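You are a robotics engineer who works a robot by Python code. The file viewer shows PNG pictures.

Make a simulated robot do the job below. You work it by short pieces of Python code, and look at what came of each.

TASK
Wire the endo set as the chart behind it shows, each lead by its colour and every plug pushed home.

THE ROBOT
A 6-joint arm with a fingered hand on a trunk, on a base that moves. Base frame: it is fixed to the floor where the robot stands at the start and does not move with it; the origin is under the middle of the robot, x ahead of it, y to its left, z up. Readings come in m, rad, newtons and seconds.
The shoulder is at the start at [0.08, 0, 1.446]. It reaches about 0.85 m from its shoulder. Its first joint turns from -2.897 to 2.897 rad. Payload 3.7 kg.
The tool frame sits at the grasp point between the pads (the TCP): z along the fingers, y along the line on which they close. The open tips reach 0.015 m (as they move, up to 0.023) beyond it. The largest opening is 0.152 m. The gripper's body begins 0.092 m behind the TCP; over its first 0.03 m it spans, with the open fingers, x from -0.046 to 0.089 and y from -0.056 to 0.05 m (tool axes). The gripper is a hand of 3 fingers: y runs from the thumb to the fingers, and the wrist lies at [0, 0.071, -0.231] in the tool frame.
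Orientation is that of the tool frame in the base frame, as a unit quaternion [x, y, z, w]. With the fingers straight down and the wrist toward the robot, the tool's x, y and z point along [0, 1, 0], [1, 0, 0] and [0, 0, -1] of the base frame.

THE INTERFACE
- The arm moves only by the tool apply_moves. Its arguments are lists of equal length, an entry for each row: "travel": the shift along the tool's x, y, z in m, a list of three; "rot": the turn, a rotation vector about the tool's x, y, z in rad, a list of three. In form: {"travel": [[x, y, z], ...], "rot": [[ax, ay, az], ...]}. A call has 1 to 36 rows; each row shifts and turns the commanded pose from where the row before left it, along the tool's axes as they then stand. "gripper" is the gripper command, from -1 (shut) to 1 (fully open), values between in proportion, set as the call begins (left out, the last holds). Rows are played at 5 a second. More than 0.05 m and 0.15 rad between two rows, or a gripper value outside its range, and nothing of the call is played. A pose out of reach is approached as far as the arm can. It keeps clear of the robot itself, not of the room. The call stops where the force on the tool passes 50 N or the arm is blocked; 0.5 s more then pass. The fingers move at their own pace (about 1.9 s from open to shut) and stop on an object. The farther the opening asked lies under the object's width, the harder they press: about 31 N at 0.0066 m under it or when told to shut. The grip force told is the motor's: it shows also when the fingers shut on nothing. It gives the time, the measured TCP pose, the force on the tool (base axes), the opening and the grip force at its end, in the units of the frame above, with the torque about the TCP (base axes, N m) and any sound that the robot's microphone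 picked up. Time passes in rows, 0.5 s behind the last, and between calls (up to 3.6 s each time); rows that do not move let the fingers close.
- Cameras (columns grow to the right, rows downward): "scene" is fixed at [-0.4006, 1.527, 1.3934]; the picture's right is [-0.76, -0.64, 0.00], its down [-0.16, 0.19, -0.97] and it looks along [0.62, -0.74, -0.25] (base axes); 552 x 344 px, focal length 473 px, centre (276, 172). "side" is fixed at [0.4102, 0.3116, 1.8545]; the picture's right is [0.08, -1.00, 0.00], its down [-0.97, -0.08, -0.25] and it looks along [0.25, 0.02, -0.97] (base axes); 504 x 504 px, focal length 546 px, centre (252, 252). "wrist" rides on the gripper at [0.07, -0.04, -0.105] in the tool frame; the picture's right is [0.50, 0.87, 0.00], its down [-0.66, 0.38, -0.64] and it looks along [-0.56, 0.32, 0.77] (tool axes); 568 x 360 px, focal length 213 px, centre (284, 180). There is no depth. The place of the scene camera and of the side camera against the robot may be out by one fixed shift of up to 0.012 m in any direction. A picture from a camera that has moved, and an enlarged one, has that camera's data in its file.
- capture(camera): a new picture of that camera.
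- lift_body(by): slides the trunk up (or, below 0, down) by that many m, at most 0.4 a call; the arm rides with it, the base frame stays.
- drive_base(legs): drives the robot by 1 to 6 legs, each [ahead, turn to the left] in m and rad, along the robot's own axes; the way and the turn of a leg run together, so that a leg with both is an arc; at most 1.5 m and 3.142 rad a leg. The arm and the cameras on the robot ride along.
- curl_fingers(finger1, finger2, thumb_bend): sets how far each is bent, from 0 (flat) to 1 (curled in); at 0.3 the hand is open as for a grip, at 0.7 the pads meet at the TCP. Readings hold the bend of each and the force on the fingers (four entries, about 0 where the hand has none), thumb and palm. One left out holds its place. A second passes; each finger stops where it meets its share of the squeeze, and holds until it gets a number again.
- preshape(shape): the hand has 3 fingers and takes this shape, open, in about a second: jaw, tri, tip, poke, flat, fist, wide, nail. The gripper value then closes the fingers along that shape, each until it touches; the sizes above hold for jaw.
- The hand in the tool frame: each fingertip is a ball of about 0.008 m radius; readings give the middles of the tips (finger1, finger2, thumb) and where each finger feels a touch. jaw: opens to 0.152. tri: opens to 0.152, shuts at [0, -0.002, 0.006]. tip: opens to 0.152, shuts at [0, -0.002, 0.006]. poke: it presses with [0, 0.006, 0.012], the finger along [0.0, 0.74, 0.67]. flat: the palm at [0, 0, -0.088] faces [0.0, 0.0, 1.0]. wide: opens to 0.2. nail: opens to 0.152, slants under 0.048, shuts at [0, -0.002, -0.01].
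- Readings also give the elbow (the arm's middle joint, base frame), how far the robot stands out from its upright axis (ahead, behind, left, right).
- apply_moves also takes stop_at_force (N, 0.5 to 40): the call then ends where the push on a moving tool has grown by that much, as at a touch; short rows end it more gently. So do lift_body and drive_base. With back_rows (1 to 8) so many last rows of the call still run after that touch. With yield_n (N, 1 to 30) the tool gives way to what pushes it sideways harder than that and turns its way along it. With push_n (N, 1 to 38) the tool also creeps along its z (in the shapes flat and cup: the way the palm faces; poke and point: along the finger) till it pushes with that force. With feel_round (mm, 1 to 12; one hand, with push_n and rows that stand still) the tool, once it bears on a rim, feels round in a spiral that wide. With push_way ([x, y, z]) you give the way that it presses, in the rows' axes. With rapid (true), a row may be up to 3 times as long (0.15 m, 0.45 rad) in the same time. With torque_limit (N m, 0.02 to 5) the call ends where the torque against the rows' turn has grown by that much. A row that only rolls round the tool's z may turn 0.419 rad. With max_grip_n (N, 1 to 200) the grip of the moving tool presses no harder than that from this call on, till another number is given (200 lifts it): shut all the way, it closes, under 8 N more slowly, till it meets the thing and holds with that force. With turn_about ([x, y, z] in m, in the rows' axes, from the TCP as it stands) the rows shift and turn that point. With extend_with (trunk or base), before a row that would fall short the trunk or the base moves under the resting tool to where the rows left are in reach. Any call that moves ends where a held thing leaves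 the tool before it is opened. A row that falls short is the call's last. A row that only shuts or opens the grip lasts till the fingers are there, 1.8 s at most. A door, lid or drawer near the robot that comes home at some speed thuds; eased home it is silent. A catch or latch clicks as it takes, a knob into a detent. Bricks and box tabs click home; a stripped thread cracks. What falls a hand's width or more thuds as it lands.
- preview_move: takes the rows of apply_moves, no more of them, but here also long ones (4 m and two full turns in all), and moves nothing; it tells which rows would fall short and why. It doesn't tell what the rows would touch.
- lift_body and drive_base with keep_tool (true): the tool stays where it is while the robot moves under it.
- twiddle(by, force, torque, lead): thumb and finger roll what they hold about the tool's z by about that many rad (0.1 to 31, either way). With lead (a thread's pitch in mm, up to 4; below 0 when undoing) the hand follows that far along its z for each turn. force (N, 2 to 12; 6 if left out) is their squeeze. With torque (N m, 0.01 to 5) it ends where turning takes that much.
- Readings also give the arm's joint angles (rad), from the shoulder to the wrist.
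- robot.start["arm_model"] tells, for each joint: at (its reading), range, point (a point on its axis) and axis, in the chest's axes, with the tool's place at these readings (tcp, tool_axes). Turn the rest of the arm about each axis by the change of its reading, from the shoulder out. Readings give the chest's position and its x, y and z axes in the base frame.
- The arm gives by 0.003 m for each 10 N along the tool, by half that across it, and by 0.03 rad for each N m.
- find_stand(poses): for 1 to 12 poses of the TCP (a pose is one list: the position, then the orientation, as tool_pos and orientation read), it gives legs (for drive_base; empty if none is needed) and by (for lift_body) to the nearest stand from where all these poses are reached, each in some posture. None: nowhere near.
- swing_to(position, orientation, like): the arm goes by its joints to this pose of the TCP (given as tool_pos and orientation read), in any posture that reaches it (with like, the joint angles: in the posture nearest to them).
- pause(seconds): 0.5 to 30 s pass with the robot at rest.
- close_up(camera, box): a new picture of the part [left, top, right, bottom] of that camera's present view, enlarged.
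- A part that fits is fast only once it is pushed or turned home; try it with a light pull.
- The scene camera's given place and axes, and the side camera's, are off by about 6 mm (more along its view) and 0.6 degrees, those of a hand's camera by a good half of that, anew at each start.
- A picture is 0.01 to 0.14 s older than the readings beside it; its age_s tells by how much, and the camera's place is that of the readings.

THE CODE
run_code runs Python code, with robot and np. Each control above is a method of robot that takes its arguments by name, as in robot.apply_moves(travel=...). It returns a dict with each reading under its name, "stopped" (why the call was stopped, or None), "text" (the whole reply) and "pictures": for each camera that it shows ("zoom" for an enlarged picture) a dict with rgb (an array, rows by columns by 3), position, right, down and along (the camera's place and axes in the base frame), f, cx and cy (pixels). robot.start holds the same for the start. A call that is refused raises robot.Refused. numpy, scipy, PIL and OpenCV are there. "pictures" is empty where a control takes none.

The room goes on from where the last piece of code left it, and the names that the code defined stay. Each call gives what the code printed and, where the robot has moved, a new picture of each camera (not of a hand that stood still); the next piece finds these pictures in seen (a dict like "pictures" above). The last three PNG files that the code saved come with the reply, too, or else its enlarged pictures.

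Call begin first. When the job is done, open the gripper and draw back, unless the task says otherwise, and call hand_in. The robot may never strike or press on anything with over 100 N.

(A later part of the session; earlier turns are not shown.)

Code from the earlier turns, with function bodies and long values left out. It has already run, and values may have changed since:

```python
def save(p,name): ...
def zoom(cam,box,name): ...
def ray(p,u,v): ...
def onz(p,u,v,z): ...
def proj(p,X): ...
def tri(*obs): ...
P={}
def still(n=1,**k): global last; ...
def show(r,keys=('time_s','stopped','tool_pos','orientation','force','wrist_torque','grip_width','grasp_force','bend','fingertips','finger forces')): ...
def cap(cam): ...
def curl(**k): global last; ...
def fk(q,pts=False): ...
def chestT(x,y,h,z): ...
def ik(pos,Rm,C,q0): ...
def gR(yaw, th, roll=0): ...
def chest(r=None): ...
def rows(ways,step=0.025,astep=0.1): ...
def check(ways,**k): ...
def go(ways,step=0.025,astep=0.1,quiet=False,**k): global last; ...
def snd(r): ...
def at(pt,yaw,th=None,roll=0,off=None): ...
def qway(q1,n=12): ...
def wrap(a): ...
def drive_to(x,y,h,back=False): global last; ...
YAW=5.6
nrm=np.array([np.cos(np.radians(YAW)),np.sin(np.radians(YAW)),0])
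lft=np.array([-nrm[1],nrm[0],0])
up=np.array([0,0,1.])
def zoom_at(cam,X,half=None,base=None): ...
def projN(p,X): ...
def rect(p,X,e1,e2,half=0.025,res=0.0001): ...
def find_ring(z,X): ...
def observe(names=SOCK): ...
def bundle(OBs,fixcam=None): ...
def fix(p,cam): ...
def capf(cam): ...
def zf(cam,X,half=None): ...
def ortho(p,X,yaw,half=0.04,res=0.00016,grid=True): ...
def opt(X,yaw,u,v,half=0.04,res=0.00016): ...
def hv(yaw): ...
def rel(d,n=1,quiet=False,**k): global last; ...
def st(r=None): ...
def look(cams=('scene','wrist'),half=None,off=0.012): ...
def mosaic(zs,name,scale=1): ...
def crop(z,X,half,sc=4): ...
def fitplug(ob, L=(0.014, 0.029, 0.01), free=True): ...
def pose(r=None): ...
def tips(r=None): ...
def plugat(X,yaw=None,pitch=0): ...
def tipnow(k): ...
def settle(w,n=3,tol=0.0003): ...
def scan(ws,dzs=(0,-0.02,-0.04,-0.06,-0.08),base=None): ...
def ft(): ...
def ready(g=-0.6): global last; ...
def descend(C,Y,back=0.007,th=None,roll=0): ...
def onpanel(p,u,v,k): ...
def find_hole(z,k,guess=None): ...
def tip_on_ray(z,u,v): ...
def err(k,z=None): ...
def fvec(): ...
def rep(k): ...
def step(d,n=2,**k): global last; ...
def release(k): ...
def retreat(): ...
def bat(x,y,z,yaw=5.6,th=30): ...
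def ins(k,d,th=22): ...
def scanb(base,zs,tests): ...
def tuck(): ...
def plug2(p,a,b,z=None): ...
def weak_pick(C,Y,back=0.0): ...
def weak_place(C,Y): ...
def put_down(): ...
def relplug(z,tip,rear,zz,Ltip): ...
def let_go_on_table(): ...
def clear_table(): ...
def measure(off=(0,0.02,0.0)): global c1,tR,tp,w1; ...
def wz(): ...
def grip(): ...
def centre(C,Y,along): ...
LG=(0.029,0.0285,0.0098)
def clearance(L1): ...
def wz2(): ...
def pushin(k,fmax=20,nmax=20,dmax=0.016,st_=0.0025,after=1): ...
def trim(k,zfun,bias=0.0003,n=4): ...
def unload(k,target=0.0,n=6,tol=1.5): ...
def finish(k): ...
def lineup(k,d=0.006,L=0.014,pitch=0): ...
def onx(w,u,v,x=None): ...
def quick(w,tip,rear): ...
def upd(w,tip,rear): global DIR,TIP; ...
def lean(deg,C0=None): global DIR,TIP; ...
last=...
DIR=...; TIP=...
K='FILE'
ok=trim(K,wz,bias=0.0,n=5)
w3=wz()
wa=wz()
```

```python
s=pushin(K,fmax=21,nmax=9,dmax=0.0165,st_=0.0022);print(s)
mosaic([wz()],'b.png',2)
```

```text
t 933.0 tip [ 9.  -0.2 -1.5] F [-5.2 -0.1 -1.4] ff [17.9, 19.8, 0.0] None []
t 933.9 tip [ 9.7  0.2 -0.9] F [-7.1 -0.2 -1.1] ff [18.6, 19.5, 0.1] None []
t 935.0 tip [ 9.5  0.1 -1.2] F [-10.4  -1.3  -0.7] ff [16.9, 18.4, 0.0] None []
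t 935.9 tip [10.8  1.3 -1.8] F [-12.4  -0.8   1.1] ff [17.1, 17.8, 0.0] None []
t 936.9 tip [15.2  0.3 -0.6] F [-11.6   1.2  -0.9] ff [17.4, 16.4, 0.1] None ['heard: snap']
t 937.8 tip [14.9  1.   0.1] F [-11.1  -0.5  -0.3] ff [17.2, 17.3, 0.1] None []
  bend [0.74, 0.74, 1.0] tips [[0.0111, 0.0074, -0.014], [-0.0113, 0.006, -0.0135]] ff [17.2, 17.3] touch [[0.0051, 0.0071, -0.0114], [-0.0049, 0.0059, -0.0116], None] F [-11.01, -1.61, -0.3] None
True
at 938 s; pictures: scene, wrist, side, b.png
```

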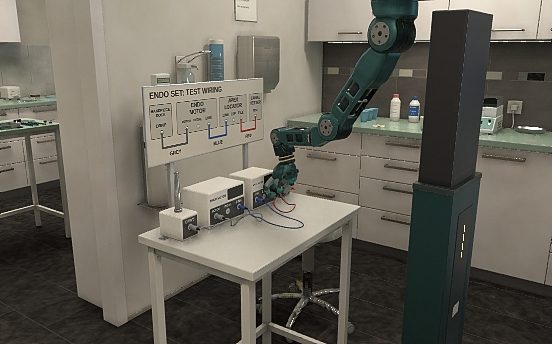

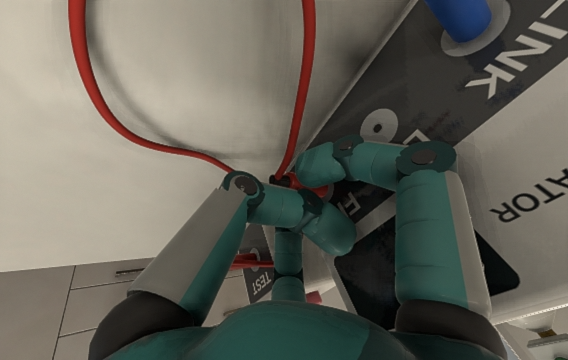

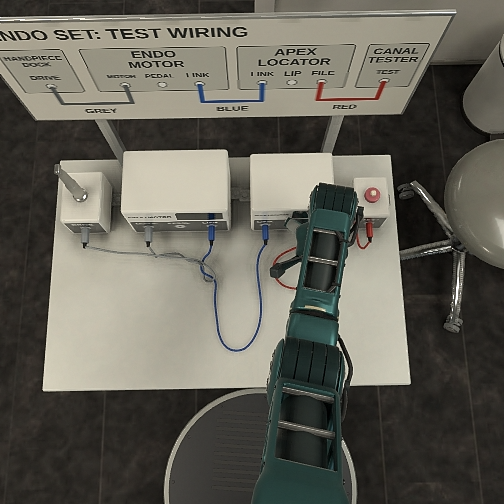

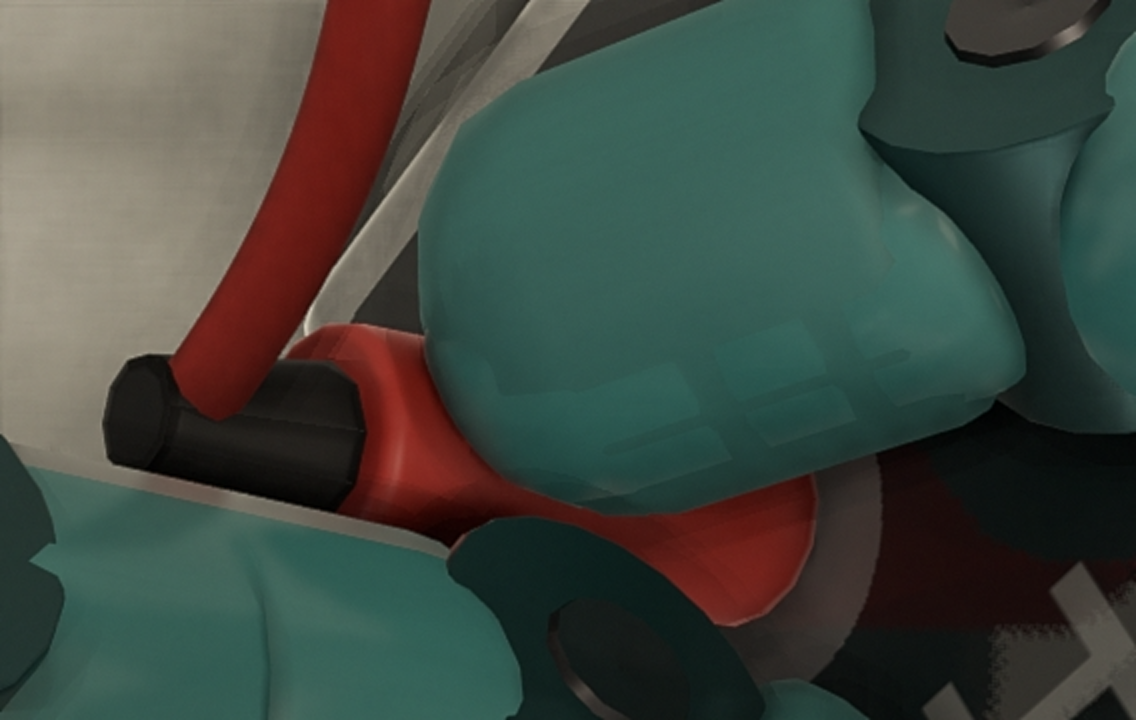

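```python
step(nrm*0.001);rep(K)
p,M=pose();print(check([(p-nrm*0.016+up*0.035,M)]))
ok=finish(K);print(ok)
if ok:
    w=[at([0.675,0.205,0.912],YAW,33)];print(check(w))
    go(w,step=0.012,stop_at_force=5);still(2)
    X=P[K]-nrm*0.015
    mosaic([crop(zf('scene',X),X,60,6)],'a.png');mosaic([zf('wrist',X)],'b.png',2)
```

```text
t 938.7 tip [15.2  1.  -0.2] F [-12.8  -0.8   1.3] ff [17.8, 17.8, 0.0] None []
(np.float64(0.0), array([ 0.15,  0.41,  0.  ,  1.22, -0.07, -1.92, -0.24]))
t 939.6 tip [15.7 -0.3 -0.8] F [-7.9  0.1 -0.4] ff [15.8, 15.4, 0.1] None []
t 940.5 tip [15.4 -0.3 -0.2] F [-4.2 -0.4 -1.3] ff [14.5, 14.6, 0.0] None []
t 941.4 tip [15.3 -0.2 -0.2] F [-2.9 -0.8  0.3] ff [13.3, 14.0, 0.0] None []
t 942.3 tip [15.9  1.   0.1] F [-1.3 -1.1  1.9] ff [12.7, 12.9, 0.0] None []
pull
t 943.2 tip [15.3  1.1  0.4] F [ 1.8 -1.3  0.8] ff [11.5, 11.8, 0.0] None []
t 944.1 tip [14.5  0.8  0.1] F [ 3.2 -0.8  0.8] ff [11.1, 11.6, 0.0] None []
relax
t 945.1 tip [14.3  0.5  0.3] F [1.7 1.  0.3] ff [11.0, 9.4, 0.0] None []
  bend [0.69, 0.7, 1.0] tips [[0.0168, 0.0097, -0.0079], [-0.017, 0.0099, -0.0075]] ff [0.8, 0.0] touch [[0.0361, 0.0293, -0.011], None, None] F [0.2, 0.06, 0.45] None
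  bend [0.68, 0.66, 1.0] tips [[0.0187, 0.0111, -0.0066], [-0.0197, 0.0122, -0.0066]] ff [2.5, 0.0] touch [[0.0368, 0.0302, -0.0108], None, None] F [-1.82, -0.97, -0.14] None
  bend [0.66, 0.65, 1.0] tips [[0.0203, 0.0118, -0.0048], [-0.0208, 0.0119, -0.0037]] ff [0.1, 0.1] touch None F [0.3, 0.4, 0.6] None
  bend [0.65, 0.63, 1.0] tips [[0.0214, 0.0125, -0.0042], [-0.022, 0.0122, -0.0013]] ff [0.0, 0.0] touch None F [0.2, 0.5, 0.3] None
  bend [0.63, 0.62, 1.0] tips [[0.0225, 0.0125, -0.0022], [-0.0242, 0.0133, -0.0013]] ff [0.0, 0.1] touch None F [-0.2, 0.9, -0.4] None
t 952.1 None [0.7028, 0.2064, 0.8807] F [-0.8, 0.0, -0.9] ff [0.1, 0.0] []
  bend [0.59, 0.58, 1.0] tips [[0.027, 0.0159, 0.0025], [-0.0283, 0.0164, 0.0027]] ff [0.1, 0.0] touch None F [-0.8, 0.0, -0.9] None
True
(np.float64(0.0), array([ 0.2 ,  0.2 ,  0.  ,  1.59, -0.04, -1.9 , -0.29]))
t 953.8 stop None pos [0.6735 0.2046 0.8984] err mm [-1.5 -0.4  0.7] deg [-0.14 -0.03 -0.17] F [0.3, -0.1, 0.3] q [0.204, 0.188, 0.0, 1.602, -0.038, -1.904, -0.288] chest z 1.4363 []
at 954 s; pictures: scene, wrist, side, a.png, b.png
```

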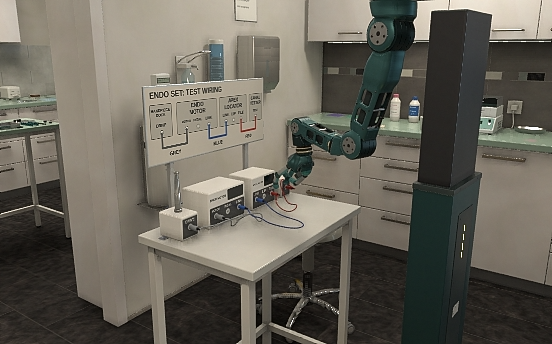

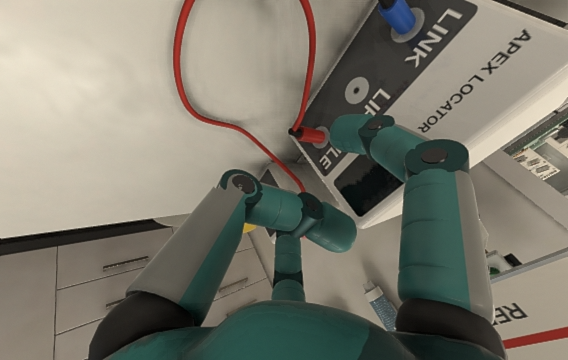

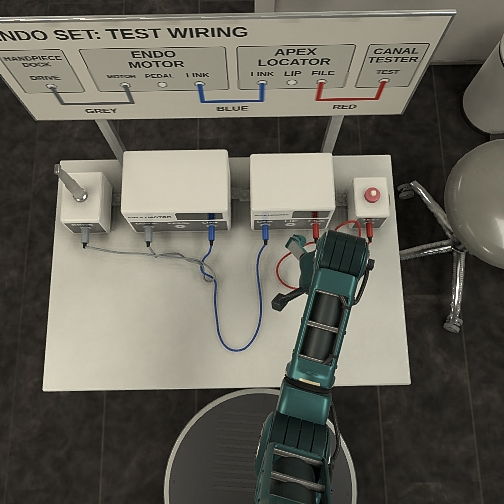

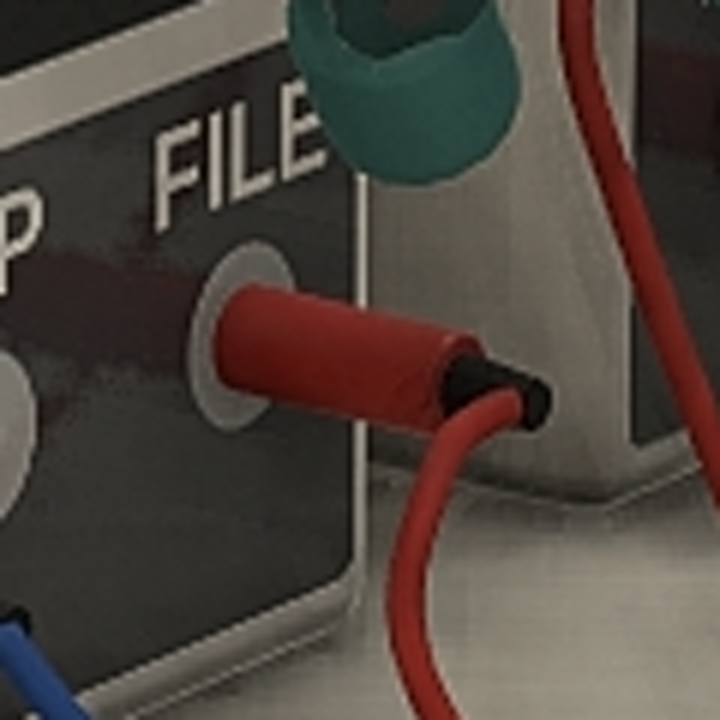

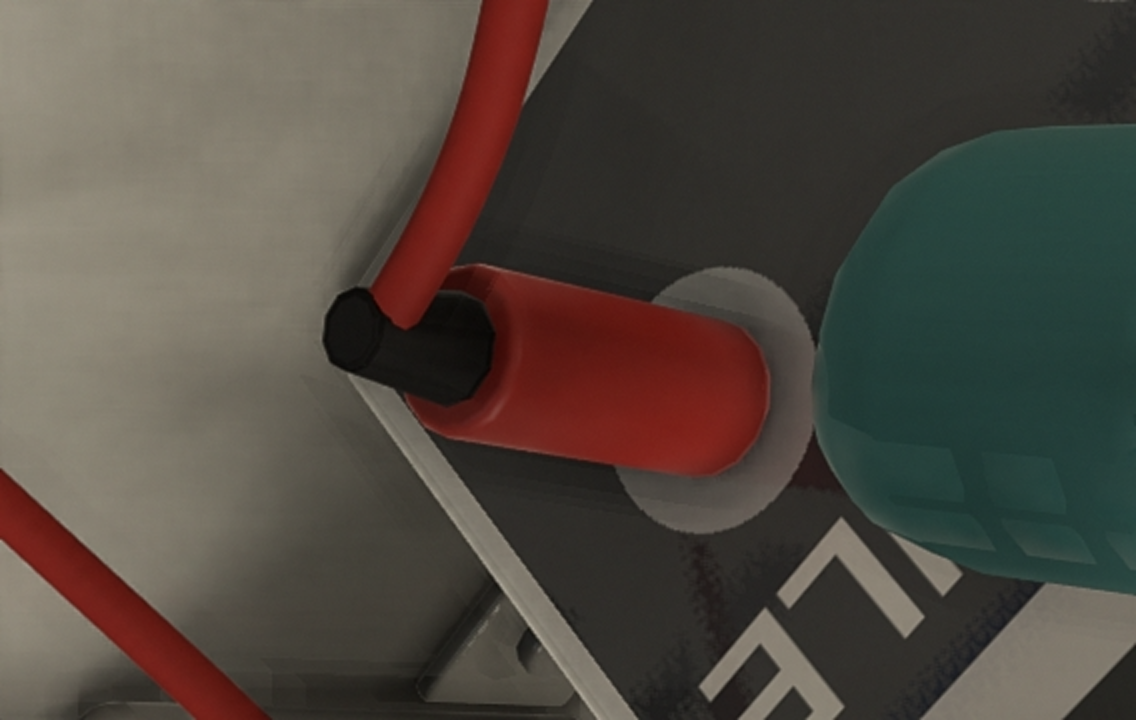

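```python
X=np.array([0.70,0.15,0.89])
mosaic([zf('scene',X)],'a.png',2)
mosaic([zf('side',X,50)],'b.png',2)
mosaic([fix(robot.close_up(camera='wrist',box=[200,160,380,274])['pictures']['zoom'],'wrist')],'c.png',2)
st()
```

```text
bend [0.55, 0.55, 0.99] tips [[0.0322, 0.018, 0.0055], [-0.0319, 0.0181, 0.0059]] ff [0.1, 0.0] touch None F [-0.26, 0.13, 0.06] None
at 954 s; pictures: a.png, b.png, c.png
```

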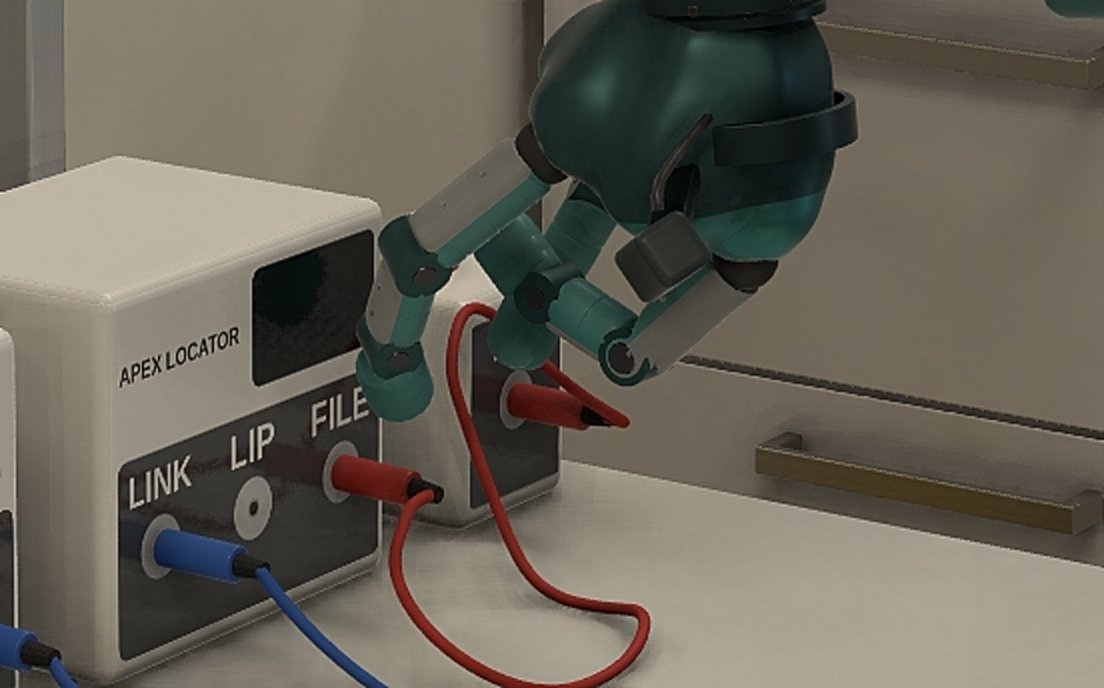

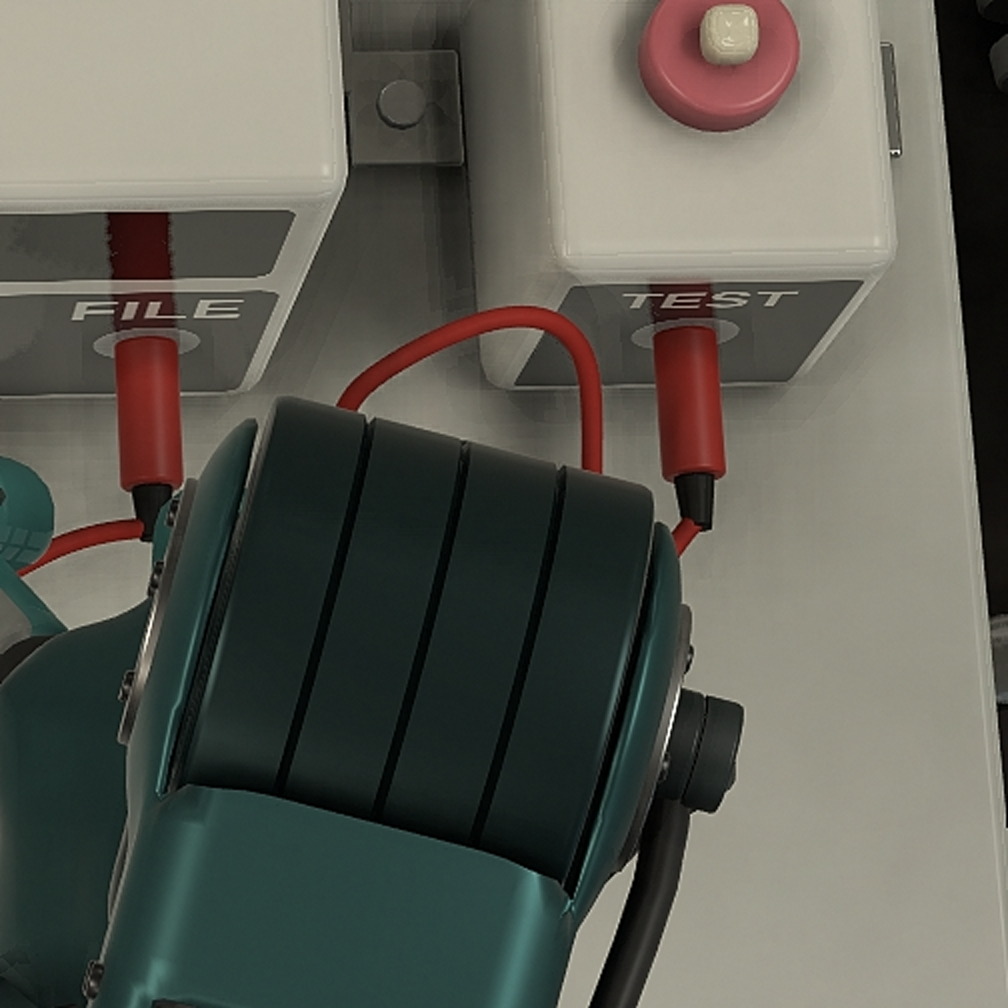

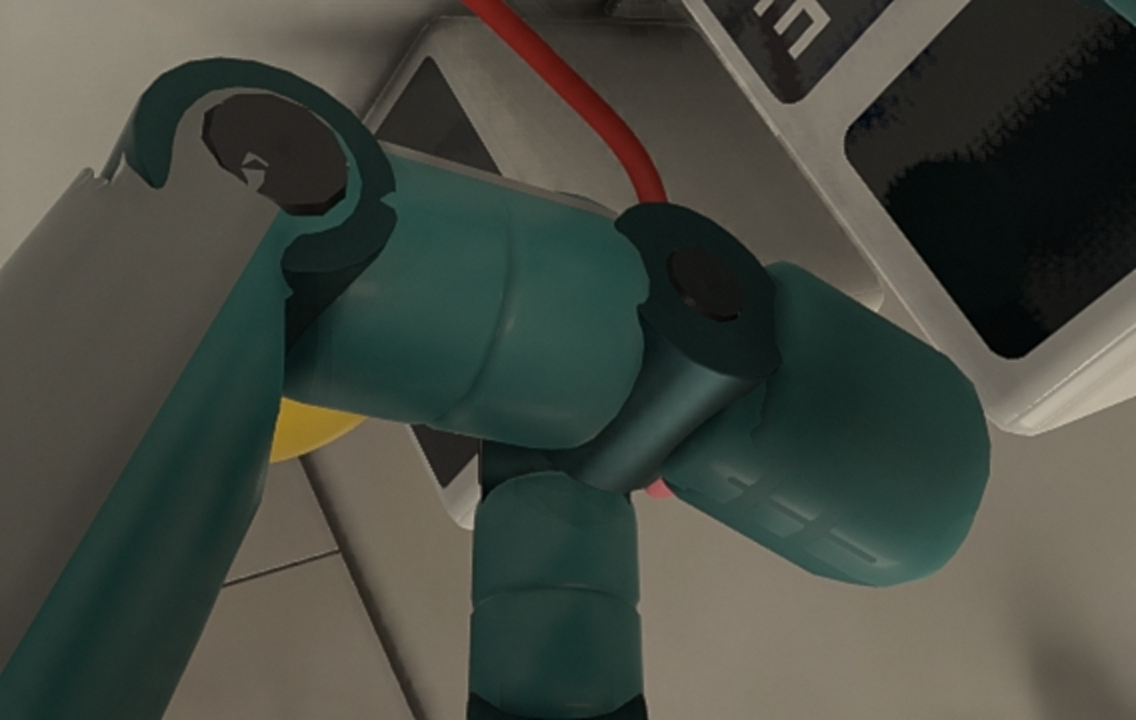

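```python
w=[at([0.645,0.215,0.92],YAW,38)];print(check(w))
go(w,step=0.005,stop_at_force=2.5);still(2);st()
X=np.array([0.70,0.15,0.89])
mosaic([zf('scene',X)],'a.png',2)
```

```text
(np.float64(0.0), array([ 0.21,  0.05,  0.  ,  1.78, -0.01, -1.87, -0.29]))
t 956.2 stop None pos [0.6463 0.216  0.9043] err mm [ 0.1  0.9 -1.4] deg [0.15 0.14 0.36] F [-0.3, -0.5, 0.6] q [0.208, 0.052, 0.0, 1.775, -0.009, -1.861, -0.293] chest z 1.4363 []
  bend [0.55, 0.55, 1.0] tips [[0.0322, 0.018, 0.0055], [-0.0319, 0.0181, 0.0059]] ff [0.0, 0.0] touch None F [-0.04, -0.32, 0.16] None
at 957 s; pictures: scene, wrist, side, a.png
```

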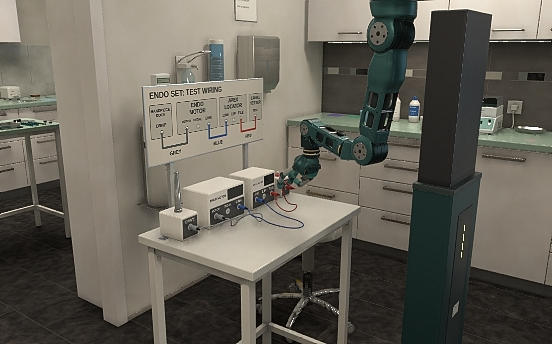

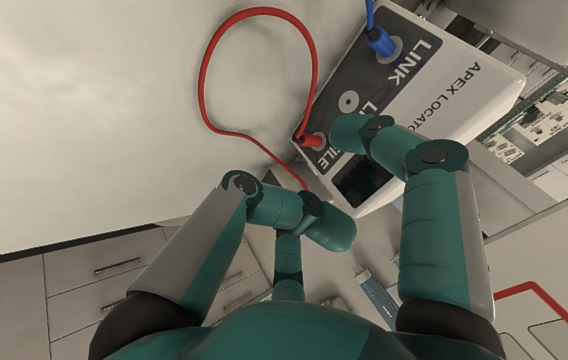

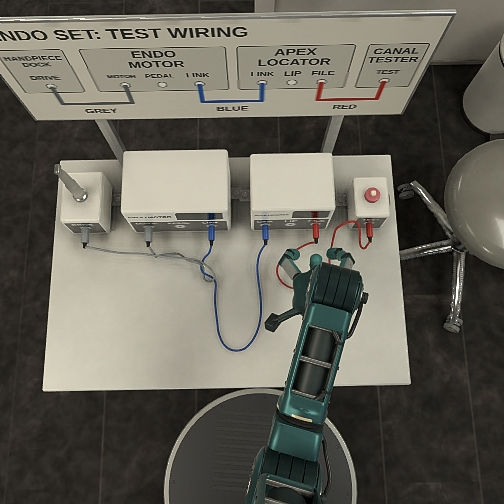

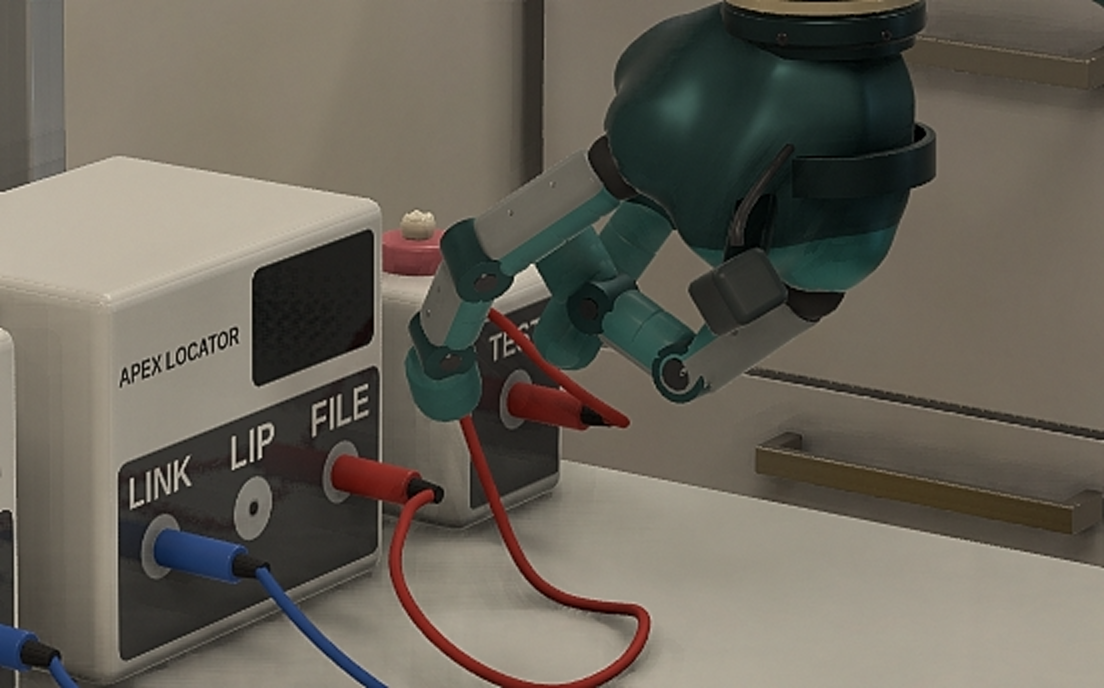

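```python
w=[at([0.60,0.27,0.915],YAW,41)];print(check(w));go(w);still(2)
S6=['DRIVE','MOTOR','LINK1','LINK2','FILE','TEST']
from PIL import Image,ImageDraw
def gapview(cam,k,res=0.0001):
    # rectify on the plane through the plug axis that faces the camera
    X=P[k]-nrm*0.015;z=zf(cam,X,42) if cam!='wrist' else zf(cam,X)
    v=np.array(z['position'])-X;v-=nrm*(v@nrm);v/=np.linalg.norm(v);s=np.cross(v,nrm)
    a=np.arange(-0.012,0.048,res);b=np.arange(-0.015,0.015,res)
    A,B=np.meshgrid(a,b);W=P[k]-A[...,None]*nrm+B[...,None]*s
    d=W-np.array(z['position']);zz=d@np.array(z['along'])
    u=z['cx']+z['f']*(d@np.array(z['right']))/zz;vv=z['cy']+z['f']*(d@np.array(z['down']))/zz
    import cv2
    im=cv2.remap(z['rgb'],u.astype('f4'),vv.astype('f4'),cv2.INTER_CUBIC)
    im=np.clip((im/255.)**0.7*300,0,255).astype('u1')
    return im
for cam,nm in [('side','a.png'),('scene','b.png')]:
    ims=[gapview(cam,k) for k in S6]
    im=np.hstack([np.vstack(ims[:3]),np.vstack(ims[3:])]);Image.fromarray(im).save(nm)
```

```text
(np.float64(0.0), array([ 0.04, -0.13,  0.  ,  1.94,  0.  , -1.79, -0.11]))
t 957.8 stop None pos [0.6013 0.2694 0.8996] err mm [-0.7 -0.8 -1.3] deg [-0.08  0.01 -0.42] F [1.3, 0.7, 0.4] q [0.033, -0.131, 0.0, 1.939, 0.0, -1.787, -0.106] chest z 1.4363 []
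at 958 s; pictures: scene, wrist, side, a.png, b.png
```

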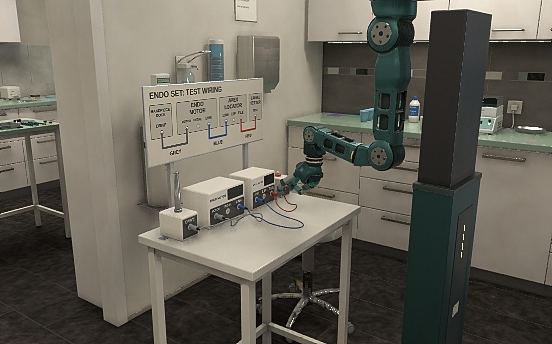

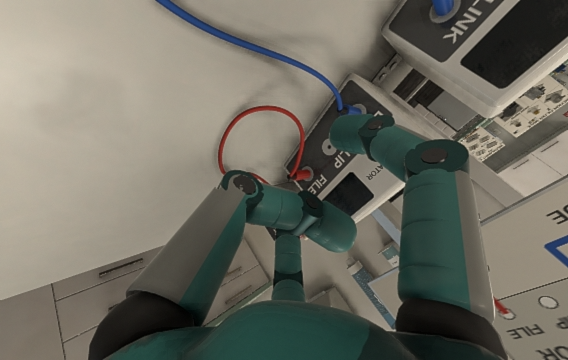

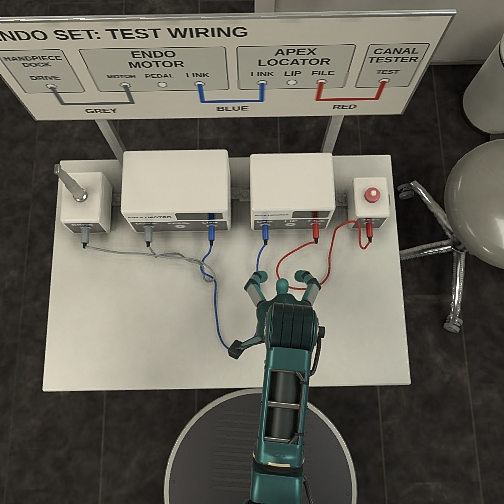

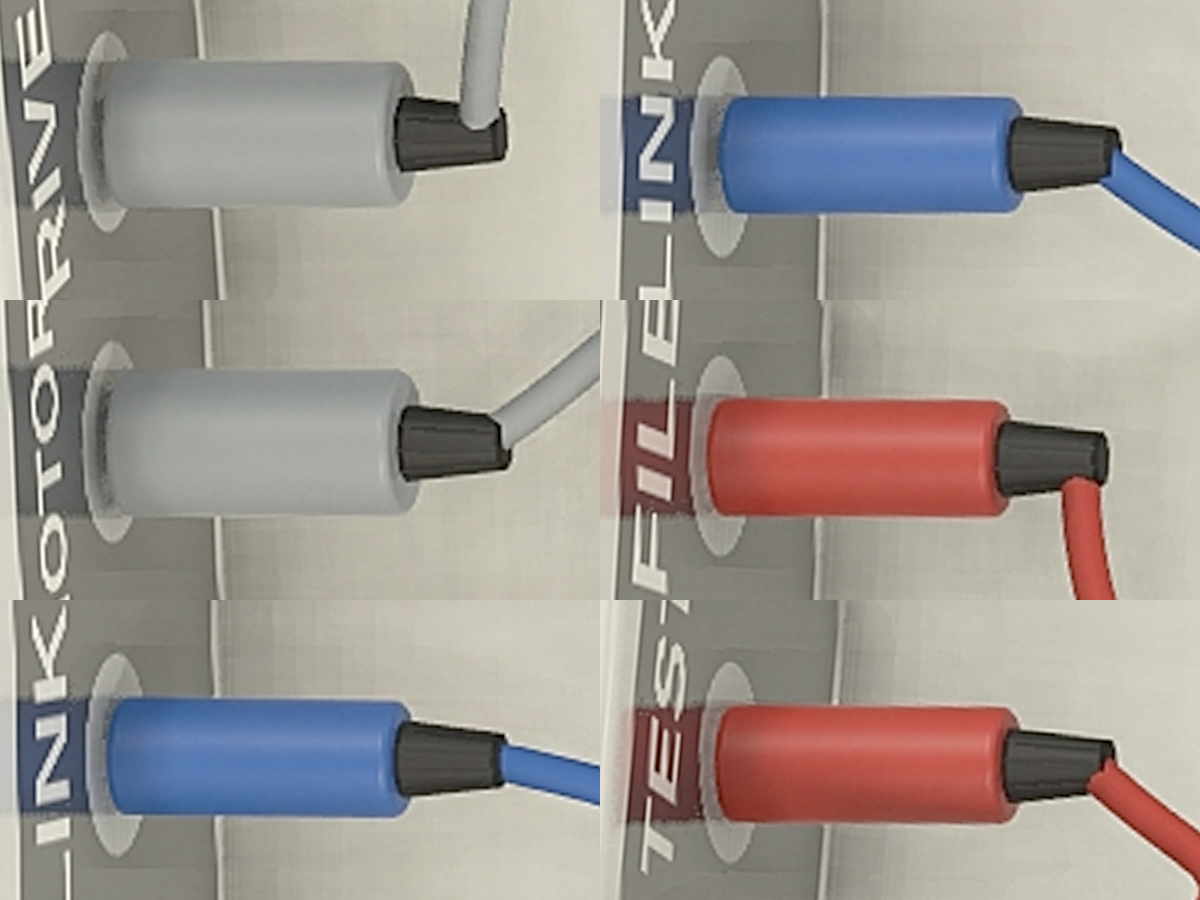

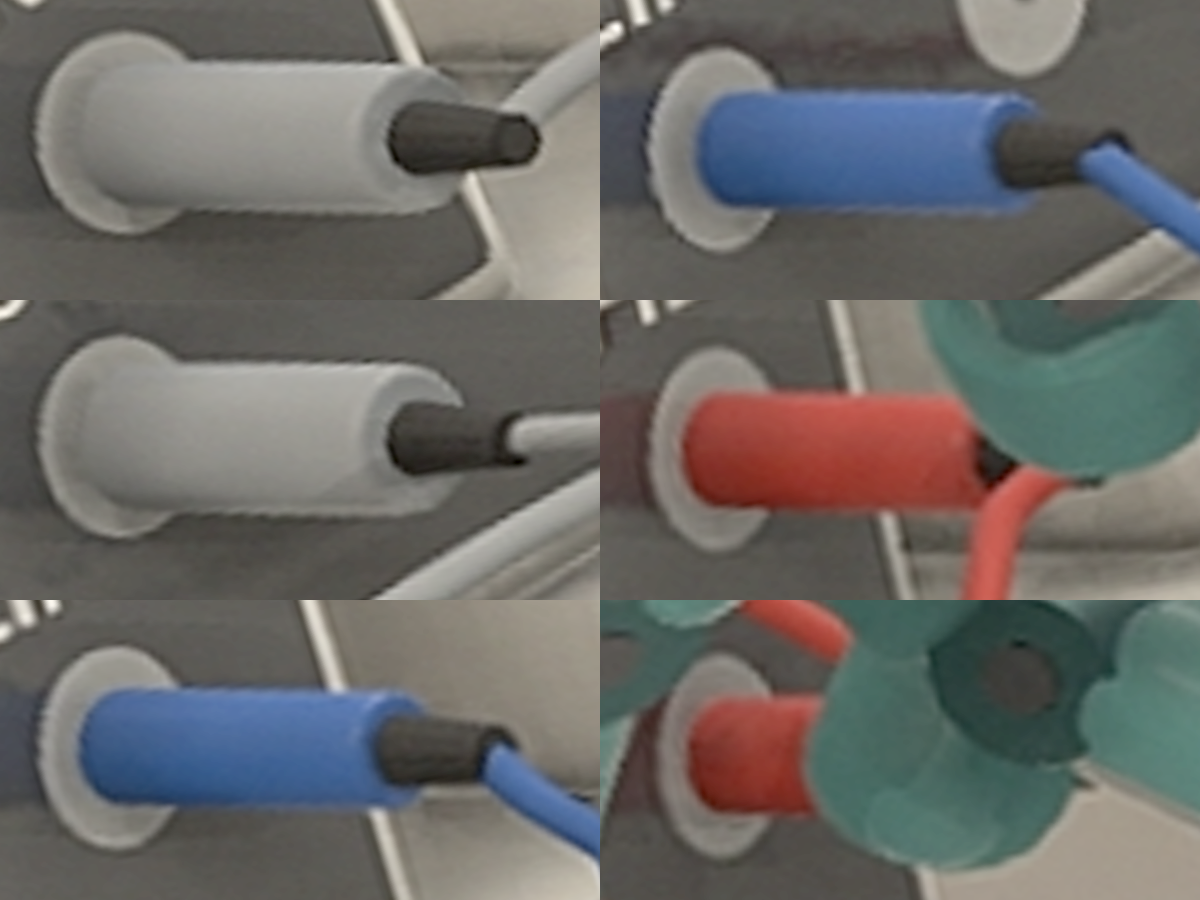

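```python
print(LG)
OFF=np.array([0.0008,0.007,-0.008])
def over(k,d=0.023,th=28,h=0.04):
    G=P[k]-nrm*d
    w=[at(G-nrm*0.015+up*(h+0.012),YAW,th+5,off=OFF),at(G+up*h*0.7,YAW,th,off=OFF)];w2=[at(G,YAW,th,off=OFF)]
    c=check(w+w2+[at(G+nrm*0.008,YAW,th,off=OFF)]);print(c)
    if c[0]>0.001: return False
    go(w,step=0.008,astep=0.05,stop_at_force=3)
    if last['stopped']: return False
    settle(w[1],n=2,tol=0.0006)
    go(w2,step=0.003,stop_at_force=2.5)
    if last['stopped']: st();return False
    settle(w2[0],n=3,tol=0.0006);st()
    p,M=pose();X=p+M@OFF-P[k];print('pinch',np.array([X@nrm,X@lft,X[2]])*1000)
    return True
go([at([0.63,0.30,0.915],YAW,39)]);ready()
K='LINK2';ok=over(K);print(ok)
wa=wz();mosaic([wa],'b.png',2)
X=P[K]-nrm*0.015;mosaic([crop(zf('scene',X),X,85,5)],'a.png')
```

```text
(0.029, 0.0285, 0.0098)
t 959.3 stop None pos [0.6314 0.3022 0.8991] err mm [-0.1  2.1 -1.7] deg [ 0.02 -0.47  0.14] F [-0.4, 0.5, 1.0] q [-0.075, -0.021, 0.0, 1.833, -0.003, -1.82, -0.007] chest z 1.4363 []
964.8 [0.68, 0.68, 1.0] [[0.0195, 0.0125, -0.0098], [-0.0198, 0.0118, -0.0099]] [0.0, 0.1]
(np.float64(0.0), array([-0.07,  0.37,  0.  ,  1.16, -0.  , -1.74, -0.01]))
t 968.7 stop None pos [0.7039 0.3014 0.8755] err mm [ 0.4 -3.2  0.8] deg [-0.16  0.15  0.17] F [0.0, 0.3, -0.3] q [-0.063, 0.335, 0.0, 1.321, -0.007, -1.868, -0.019] chest z 1.4348 []
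t 972.3 stop None pos [0.7021 0.3061 0.8478] err mm [-1.4  1.5  1. ] deg [-0.15  0.18  0.29] F [-0.2, 0.1, -0.7] q [-0.07, 0.339, 0.0, 1.208, -0.005, -1.758, -0.012] chest z 1.4348 []
  bend [0.68, 0.68, 1.0] tips [[0.0195, 0.0125, -0.0098], [-0.0198, 0.0118, -0.0099]] ff [0.1, 0.0] touch None F [0.0, 0.5, 0.2] None
pinch [-24.0238   0.93     2.4323]
True
at 974 s; pictures: scene, wrist, side, b.png, a.png
```

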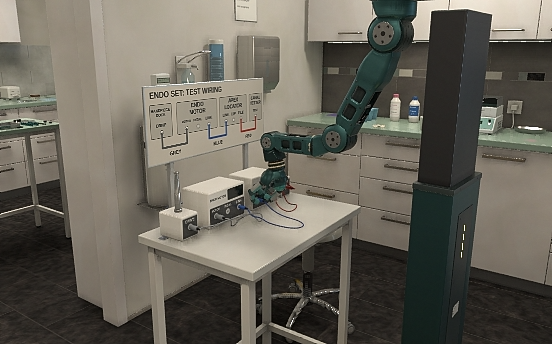

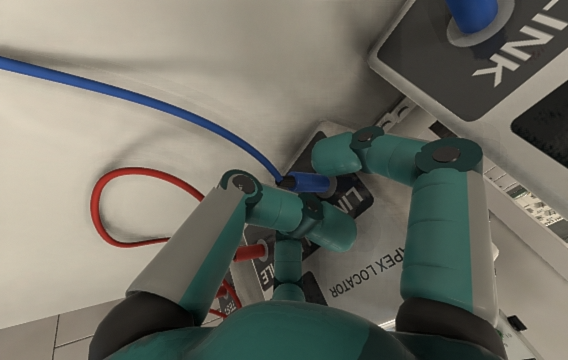

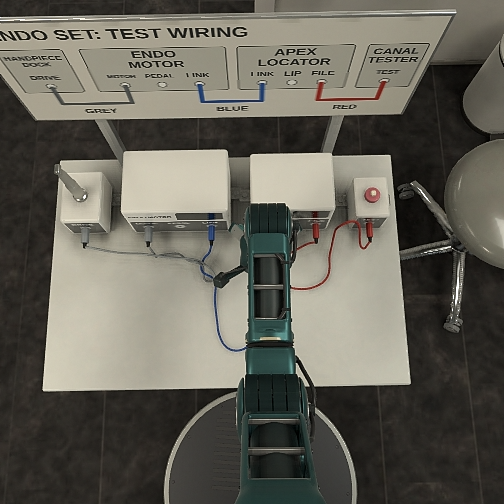

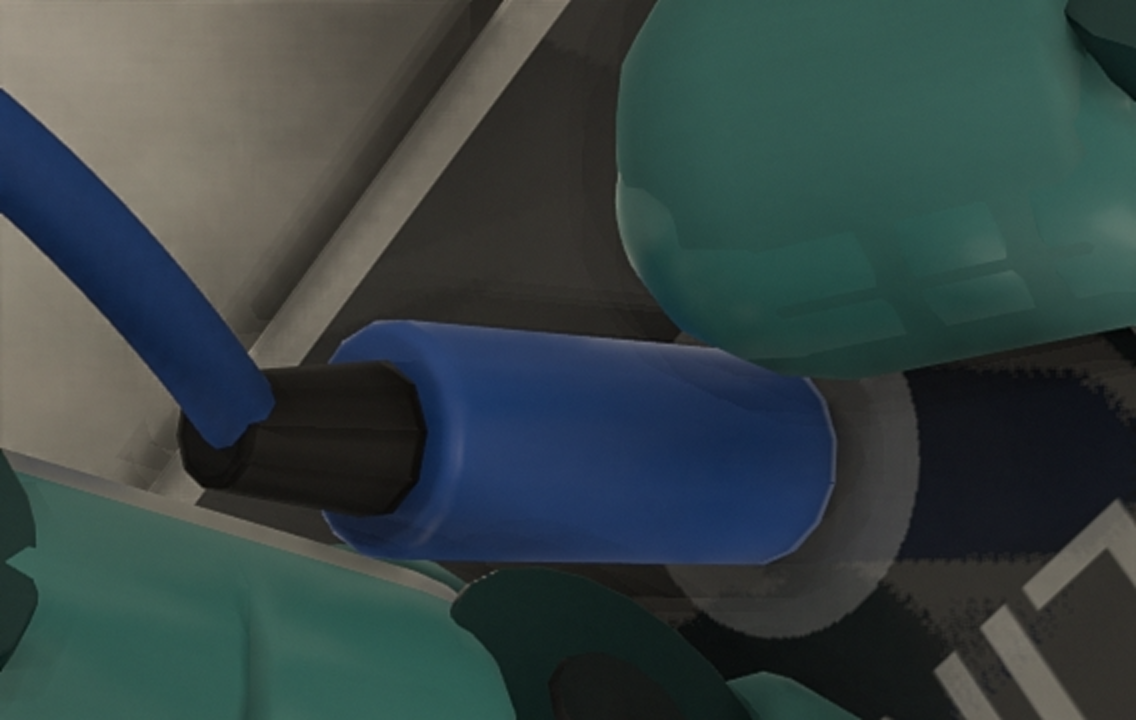

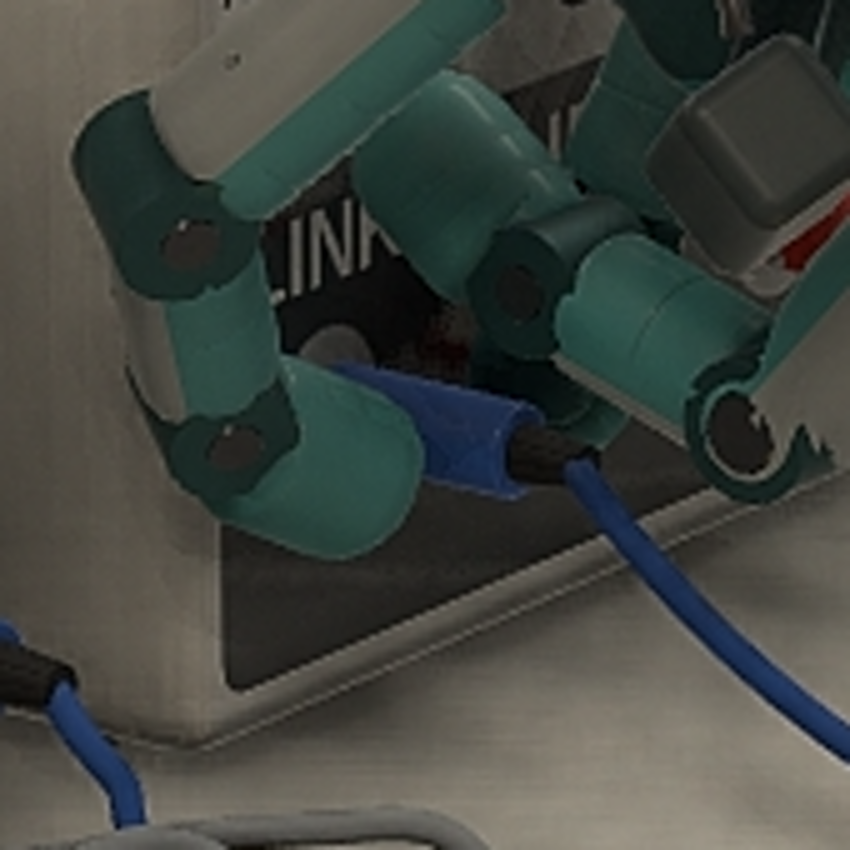

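```python
def pinch_err(k,d):
    p,M=pose();X=p+M@OFF-(P[k]-nrm*d);return X
def fine(k,d=0.023):
    for i in range(5):
        e=pinch_err(k,d);print((np.array([e@nrm,e@lft,e[2]])*1000).round(1))
        if abs(e@nrm)<0.0013 and abs(e@lft)<0.0008 and abs(e[2])<0.001: break
        step(-e*0.6)
def repush(k,fmax=18):
    global TIP,DIR
    still(1,max_grip_n=28);curl(finger1=0.93,finger2=0.93);st();still(1);st()
    p,M=pose();TIP=M.T@(P[k]+nrm*0.0136-p);DIR=M.T@nrm
    if min(last['finger forces'][:2])<4: return None
    unload(k,0,3)
    a=wz()
    pushin(k,fmax=fmax,nmax=9,dmax=0.0185,st_=0.002)
    return a,wz()
fine(K)
r=repush(K)
if r: mosaic(list(r),'b.png',1)
```

```text
[-1.   0.9  2.4]
[-0.  -1.1  0.6]
[-0.6  0.7  0.2]
  bend [0.74, 0.73, 1.0] tips [[0.0106, 0.0057, -0.0118], [-0.0119, 0.007, -0.0115]] ff [14.9, 15.3] touch [[0.0045, 0.0078, -0.0135], [-0.007, 0.007, -0.0133], None] F [1.98, -0.11, -0.06] None
  bend [0.74, 0.73, 1.0] tips [[0.0106, 0.0057, -0.0118], [-0.0119, 0.007, -0.0115]] ff [15.0, 15.4] touch [[0.0047, 0.0065, -0.0129], [-0.0061, 0.0066, -0.013], None] F [3.4, 0.56, 0.33] None
t 978.4 tip [13.9 -0.1 -0.3] F [ 2.2 -0.3  0.1] ff [15.5, 16.0, 0.0] None []
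t 979.7 tip [14.1 -0.  -0.1] F [-0.1 -0.2  0.1] ff [16.3, 16.6, 0.1] None []
t 980.6 tip [13.9 -1.  -1.1] F [-2.6  0.2 -0.3] ff [17.7, 17.5, 0.0] None []
t 981.5 tip [14.3 -0.9 -1.5] F [-5.5 -1.7  0.3] ff [18.2, 19.5, 0.1] None []
t 982.4 tip [13.2 -0.1 -1.1] F [-8.   0.4  0. ] ff [19.9, 19.9, 0.1] None []
t 983.7 tip [13.6 -0.1 -1.3] F [-9.8 -0.1 -0.1] ff [18.2, 17.3, 0.0] None []
t 984.6 tip [16.2  0.5 -1.1] F [-12.2   0.4  -0.5] ff [15.5, 15.3, 0.0] None []
t 985.5 tip [16.6  0.4 -1.4] F [-13.2   0.1  -0. ] ff [16.4, 16.2, 0.0] None []
t 986.4 tip [16.3  0.  -1.7] F [-15.4   0.4   0. ] ff [17.4, 16.7, 0.1] None []
t 987.3 tip [17.2 -0.2 -2. ] F [-18.1  -0.7  -0.6] ff [17.7, 18.3, 0.1] None []
  bend [0.75, 0.74, 1.0] tips [[0.0101, 0.0066, -0.0147], [-0.0121, 0.007, -0.0138]] ff [17.7, 18.3] touch [[0.0052, 0.006, -0.0154], [-0.007, 0.0074, -0.0153], None] F [-17.96, -2.44, -0.62] None
at 987 s; pictures: scene, wrist, side, b.png
```

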